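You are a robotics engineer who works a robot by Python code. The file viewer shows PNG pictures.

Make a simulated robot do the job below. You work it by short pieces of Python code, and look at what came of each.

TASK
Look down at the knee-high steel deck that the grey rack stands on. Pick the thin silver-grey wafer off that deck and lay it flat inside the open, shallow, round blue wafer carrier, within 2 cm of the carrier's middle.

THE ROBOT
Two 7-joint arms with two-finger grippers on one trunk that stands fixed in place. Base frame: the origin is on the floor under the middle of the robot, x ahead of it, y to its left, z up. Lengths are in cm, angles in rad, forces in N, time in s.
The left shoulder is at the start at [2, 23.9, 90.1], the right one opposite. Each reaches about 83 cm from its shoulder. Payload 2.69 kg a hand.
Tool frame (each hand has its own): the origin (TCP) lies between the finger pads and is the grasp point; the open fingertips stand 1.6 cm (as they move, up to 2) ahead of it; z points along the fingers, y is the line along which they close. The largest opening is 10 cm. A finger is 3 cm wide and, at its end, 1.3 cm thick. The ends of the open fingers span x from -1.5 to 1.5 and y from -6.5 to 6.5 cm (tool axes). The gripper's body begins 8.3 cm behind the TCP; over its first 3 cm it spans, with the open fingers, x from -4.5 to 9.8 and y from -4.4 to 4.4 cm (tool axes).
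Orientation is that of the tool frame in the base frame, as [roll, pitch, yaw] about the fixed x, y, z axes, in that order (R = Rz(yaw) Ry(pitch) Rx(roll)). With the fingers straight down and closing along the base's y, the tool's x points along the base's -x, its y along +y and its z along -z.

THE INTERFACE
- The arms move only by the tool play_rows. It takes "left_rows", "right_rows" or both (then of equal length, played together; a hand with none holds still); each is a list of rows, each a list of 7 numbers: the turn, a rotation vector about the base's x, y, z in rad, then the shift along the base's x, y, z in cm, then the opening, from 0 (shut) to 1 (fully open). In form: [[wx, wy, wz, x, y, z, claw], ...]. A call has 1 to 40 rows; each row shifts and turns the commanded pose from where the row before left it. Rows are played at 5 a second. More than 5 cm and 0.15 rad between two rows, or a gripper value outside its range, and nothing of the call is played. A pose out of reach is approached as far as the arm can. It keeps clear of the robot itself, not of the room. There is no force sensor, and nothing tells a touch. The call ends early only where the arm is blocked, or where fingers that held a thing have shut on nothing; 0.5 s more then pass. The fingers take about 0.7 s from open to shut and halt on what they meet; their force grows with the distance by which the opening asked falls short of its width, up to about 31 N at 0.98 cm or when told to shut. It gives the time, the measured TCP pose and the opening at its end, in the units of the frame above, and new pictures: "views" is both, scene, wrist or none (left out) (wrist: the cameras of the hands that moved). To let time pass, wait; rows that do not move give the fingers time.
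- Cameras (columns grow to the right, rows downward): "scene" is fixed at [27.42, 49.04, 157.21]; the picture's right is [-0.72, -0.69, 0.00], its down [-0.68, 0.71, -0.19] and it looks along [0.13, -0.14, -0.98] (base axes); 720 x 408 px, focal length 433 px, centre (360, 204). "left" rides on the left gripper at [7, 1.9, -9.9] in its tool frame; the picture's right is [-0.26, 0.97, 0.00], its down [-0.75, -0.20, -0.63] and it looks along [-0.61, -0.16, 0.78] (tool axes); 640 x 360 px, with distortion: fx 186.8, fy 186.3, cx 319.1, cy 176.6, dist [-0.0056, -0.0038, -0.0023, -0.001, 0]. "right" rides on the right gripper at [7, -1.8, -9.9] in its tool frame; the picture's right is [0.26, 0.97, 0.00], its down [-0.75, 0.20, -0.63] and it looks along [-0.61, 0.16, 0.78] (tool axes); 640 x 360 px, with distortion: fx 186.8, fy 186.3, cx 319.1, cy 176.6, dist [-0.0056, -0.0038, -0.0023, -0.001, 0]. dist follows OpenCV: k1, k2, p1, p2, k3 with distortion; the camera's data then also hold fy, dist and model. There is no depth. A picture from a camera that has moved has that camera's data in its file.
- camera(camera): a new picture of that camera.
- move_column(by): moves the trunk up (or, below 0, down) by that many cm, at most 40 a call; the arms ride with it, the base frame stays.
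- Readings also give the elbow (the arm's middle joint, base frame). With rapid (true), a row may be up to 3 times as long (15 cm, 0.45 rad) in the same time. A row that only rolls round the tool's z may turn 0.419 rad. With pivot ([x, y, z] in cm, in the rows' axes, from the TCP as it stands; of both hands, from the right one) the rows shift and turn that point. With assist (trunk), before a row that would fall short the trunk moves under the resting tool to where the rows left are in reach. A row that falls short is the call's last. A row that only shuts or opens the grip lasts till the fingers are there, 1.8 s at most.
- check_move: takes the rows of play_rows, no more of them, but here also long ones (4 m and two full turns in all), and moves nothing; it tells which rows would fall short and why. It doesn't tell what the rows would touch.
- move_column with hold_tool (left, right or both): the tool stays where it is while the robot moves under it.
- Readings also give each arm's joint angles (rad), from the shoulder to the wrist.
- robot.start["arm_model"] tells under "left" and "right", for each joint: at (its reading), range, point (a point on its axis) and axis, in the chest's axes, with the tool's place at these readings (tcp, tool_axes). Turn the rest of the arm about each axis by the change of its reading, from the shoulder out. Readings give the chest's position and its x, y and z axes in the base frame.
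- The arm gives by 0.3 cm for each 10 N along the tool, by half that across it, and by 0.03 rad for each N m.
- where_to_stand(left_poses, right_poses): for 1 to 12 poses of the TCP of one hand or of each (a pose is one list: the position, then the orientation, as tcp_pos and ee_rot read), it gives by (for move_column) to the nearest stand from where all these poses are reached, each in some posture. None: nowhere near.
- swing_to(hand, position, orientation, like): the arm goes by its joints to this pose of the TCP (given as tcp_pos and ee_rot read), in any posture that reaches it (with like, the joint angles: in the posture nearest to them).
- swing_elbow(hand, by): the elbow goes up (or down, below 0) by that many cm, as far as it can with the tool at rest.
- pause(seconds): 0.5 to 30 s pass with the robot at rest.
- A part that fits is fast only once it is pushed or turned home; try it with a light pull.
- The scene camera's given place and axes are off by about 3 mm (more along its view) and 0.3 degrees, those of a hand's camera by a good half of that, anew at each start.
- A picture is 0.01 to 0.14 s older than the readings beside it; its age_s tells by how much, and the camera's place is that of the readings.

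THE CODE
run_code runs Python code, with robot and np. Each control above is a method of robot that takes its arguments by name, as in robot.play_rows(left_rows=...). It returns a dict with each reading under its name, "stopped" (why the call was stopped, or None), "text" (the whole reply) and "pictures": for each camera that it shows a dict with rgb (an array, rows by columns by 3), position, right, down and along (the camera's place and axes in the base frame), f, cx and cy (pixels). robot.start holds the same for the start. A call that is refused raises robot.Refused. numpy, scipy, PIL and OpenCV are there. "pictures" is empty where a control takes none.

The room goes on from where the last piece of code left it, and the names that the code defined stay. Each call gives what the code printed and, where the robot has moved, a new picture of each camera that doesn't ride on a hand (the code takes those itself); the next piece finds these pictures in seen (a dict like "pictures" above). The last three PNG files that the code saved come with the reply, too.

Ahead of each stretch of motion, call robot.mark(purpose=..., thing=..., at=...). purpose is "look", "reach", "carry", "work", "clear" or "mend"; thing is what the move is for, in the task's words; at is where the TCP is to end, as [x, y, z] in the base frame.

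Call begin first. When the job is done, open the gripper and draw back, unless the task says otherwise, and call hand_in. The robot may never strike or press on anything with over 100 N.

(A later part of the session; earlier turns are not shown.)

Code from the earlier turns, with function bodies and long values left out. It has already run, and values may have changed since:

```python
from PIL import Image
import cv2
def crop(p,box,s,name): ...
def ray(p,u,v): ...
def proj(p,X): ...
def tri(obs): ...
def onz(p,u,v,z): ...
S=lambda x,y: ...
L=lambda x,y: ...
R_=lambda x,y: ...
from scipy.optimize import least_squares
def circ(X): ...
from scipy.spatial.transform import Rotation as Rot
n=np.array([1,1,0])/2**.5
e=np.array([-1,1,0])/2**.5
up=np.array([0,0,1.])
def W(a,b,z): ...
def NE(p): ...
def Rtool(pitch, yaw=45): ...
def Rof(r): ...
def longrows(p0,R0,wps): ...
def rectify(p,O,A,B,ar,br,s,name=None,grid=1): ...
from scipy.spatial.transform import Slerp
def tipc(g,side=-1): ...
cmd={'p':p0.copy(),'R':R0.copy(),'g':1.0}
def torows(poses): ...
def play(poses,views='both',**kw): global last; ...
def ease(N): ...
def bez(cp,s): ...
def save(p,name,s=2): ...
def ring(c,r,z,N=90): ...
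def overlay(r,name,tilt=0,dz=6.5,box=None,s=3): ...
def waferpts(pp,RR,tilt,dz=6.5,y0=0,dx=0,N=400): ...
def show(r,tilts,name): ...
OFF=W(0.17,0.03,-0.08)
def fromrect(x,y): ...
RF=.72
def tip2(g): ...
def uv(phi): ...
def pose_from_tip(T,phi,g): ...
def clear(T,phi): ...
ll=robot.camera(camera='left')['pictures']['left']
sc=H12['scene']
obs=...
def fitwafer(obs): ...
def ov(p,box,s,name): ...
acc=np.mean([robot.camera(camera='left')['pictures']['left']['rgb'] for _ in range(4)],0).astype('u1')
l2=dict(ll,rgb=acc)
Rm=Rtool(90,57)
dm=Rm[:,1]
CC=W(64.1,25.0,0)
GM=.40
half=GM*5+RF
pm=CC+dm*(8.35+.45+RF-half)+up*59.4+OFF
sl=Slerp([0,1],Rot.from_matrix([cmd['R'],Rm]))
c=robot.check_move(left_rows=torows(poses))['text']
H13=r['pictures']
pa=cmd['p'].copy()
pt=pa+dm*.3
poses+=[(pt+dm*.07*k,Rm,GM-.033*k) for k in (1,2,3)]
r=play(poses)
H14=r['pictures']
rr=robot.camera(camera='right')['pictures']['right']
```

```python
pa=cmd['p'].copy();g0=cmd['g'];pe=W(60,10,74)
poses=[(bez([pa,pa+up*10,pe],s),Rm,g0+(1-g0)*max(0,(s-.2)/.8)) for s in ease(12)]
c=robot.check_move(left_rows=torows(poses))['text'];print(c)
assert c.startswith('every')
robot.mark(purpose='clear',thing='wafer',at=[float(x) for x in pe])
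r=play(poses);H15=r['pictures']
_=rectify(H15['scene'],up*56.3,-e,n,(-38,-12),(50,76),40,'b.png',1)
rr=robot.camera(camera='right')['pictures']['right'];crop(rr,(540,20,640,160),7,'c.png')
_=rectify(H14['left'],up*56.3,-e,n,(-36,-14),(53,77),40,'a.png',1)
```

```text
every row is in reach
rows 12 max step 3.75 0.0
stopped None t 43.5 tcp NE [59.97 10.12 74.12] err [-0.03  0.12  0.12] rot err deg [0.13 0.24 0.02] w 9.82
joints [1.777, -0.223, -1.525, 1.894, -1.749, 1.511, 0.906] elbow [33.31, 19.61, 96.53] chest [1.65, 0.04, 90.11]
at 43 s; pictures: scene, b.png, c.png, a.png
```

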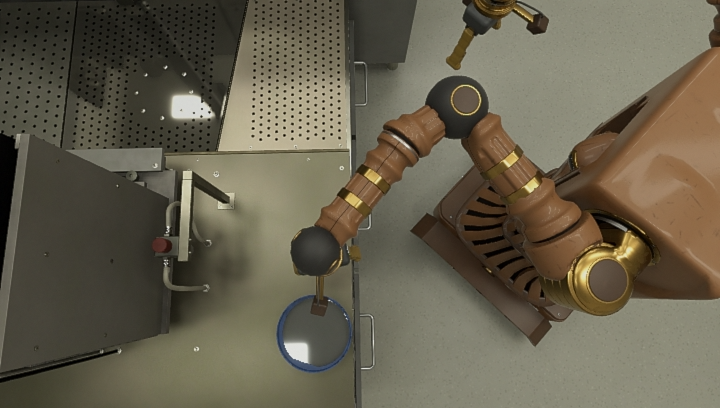

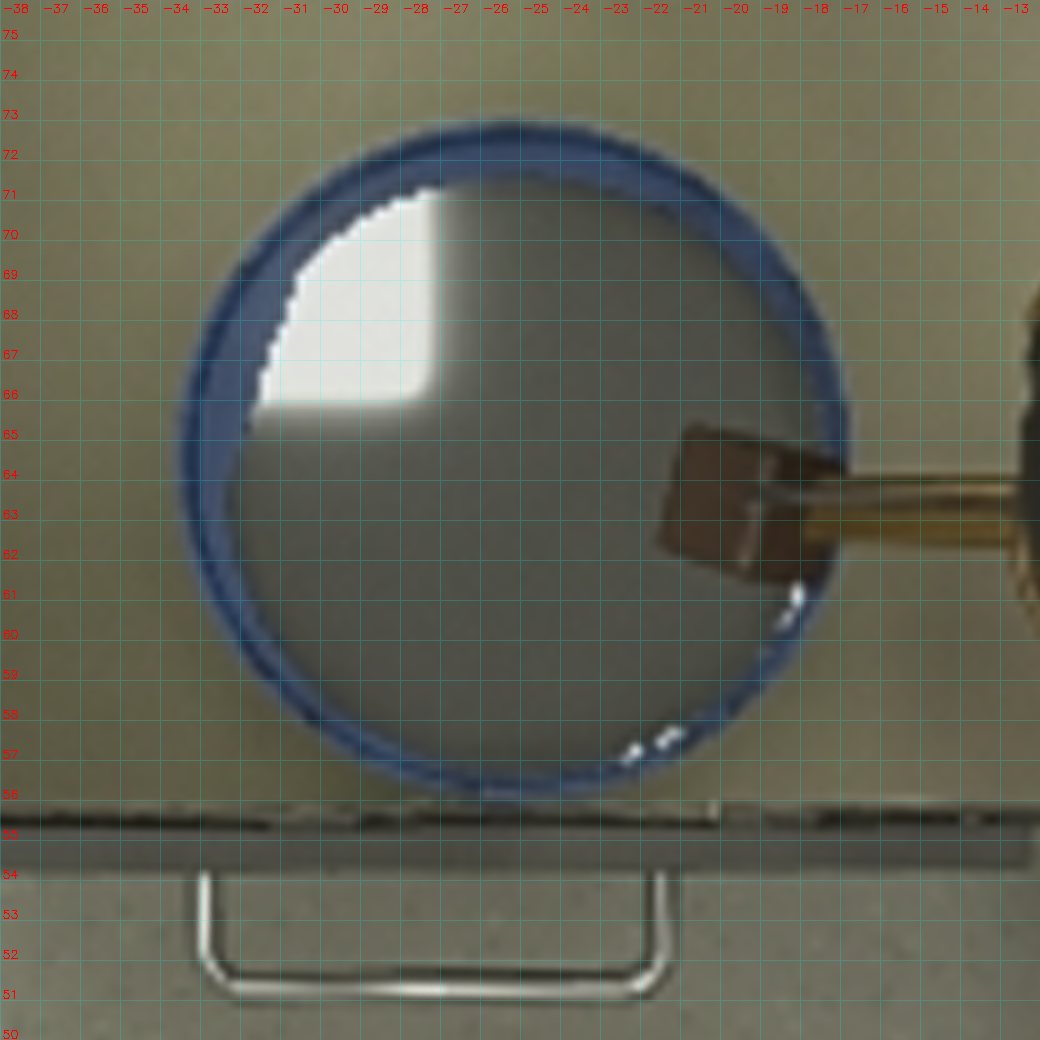

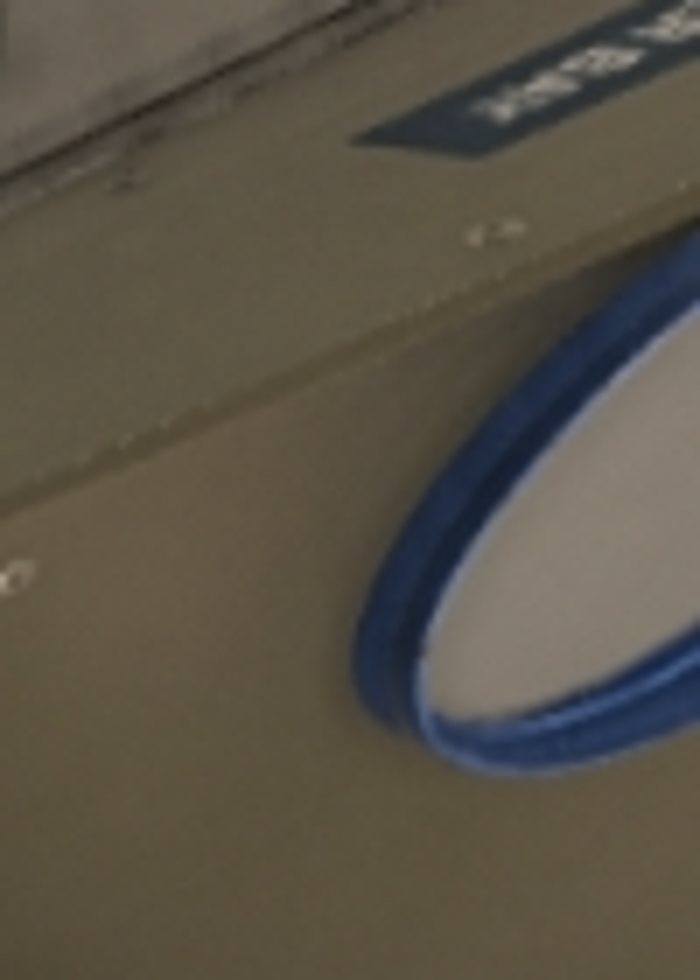

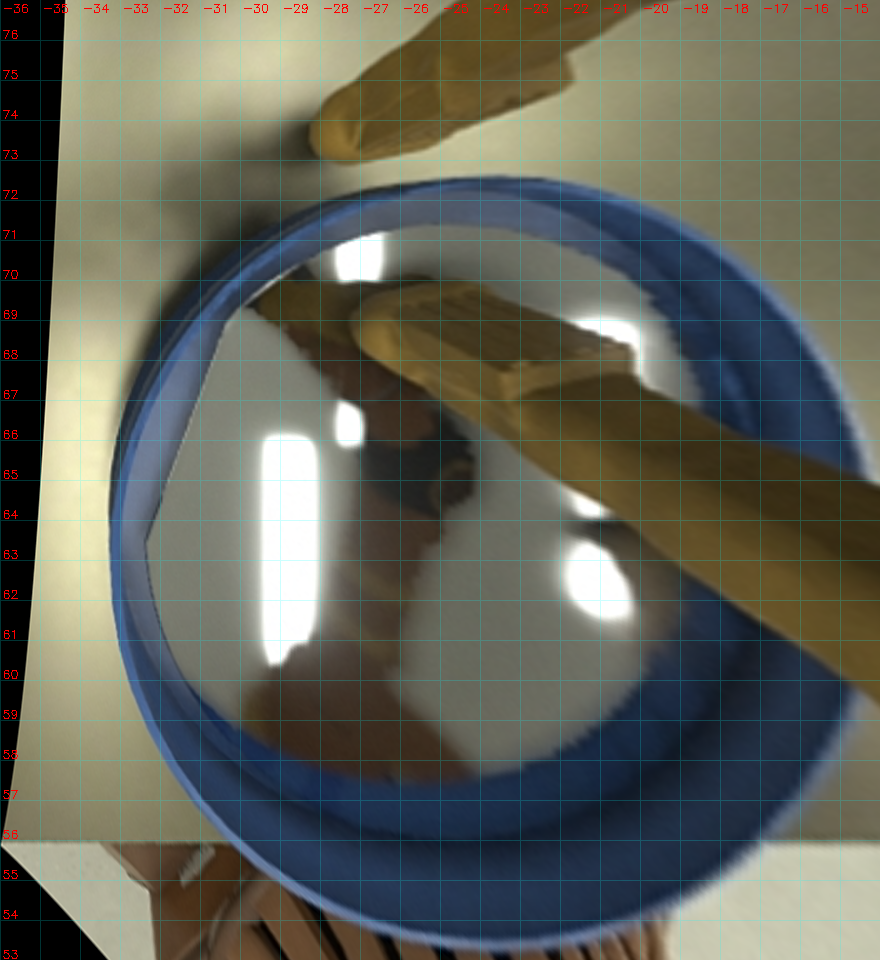

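Request:
hand_in()

```text
Handed in.
```

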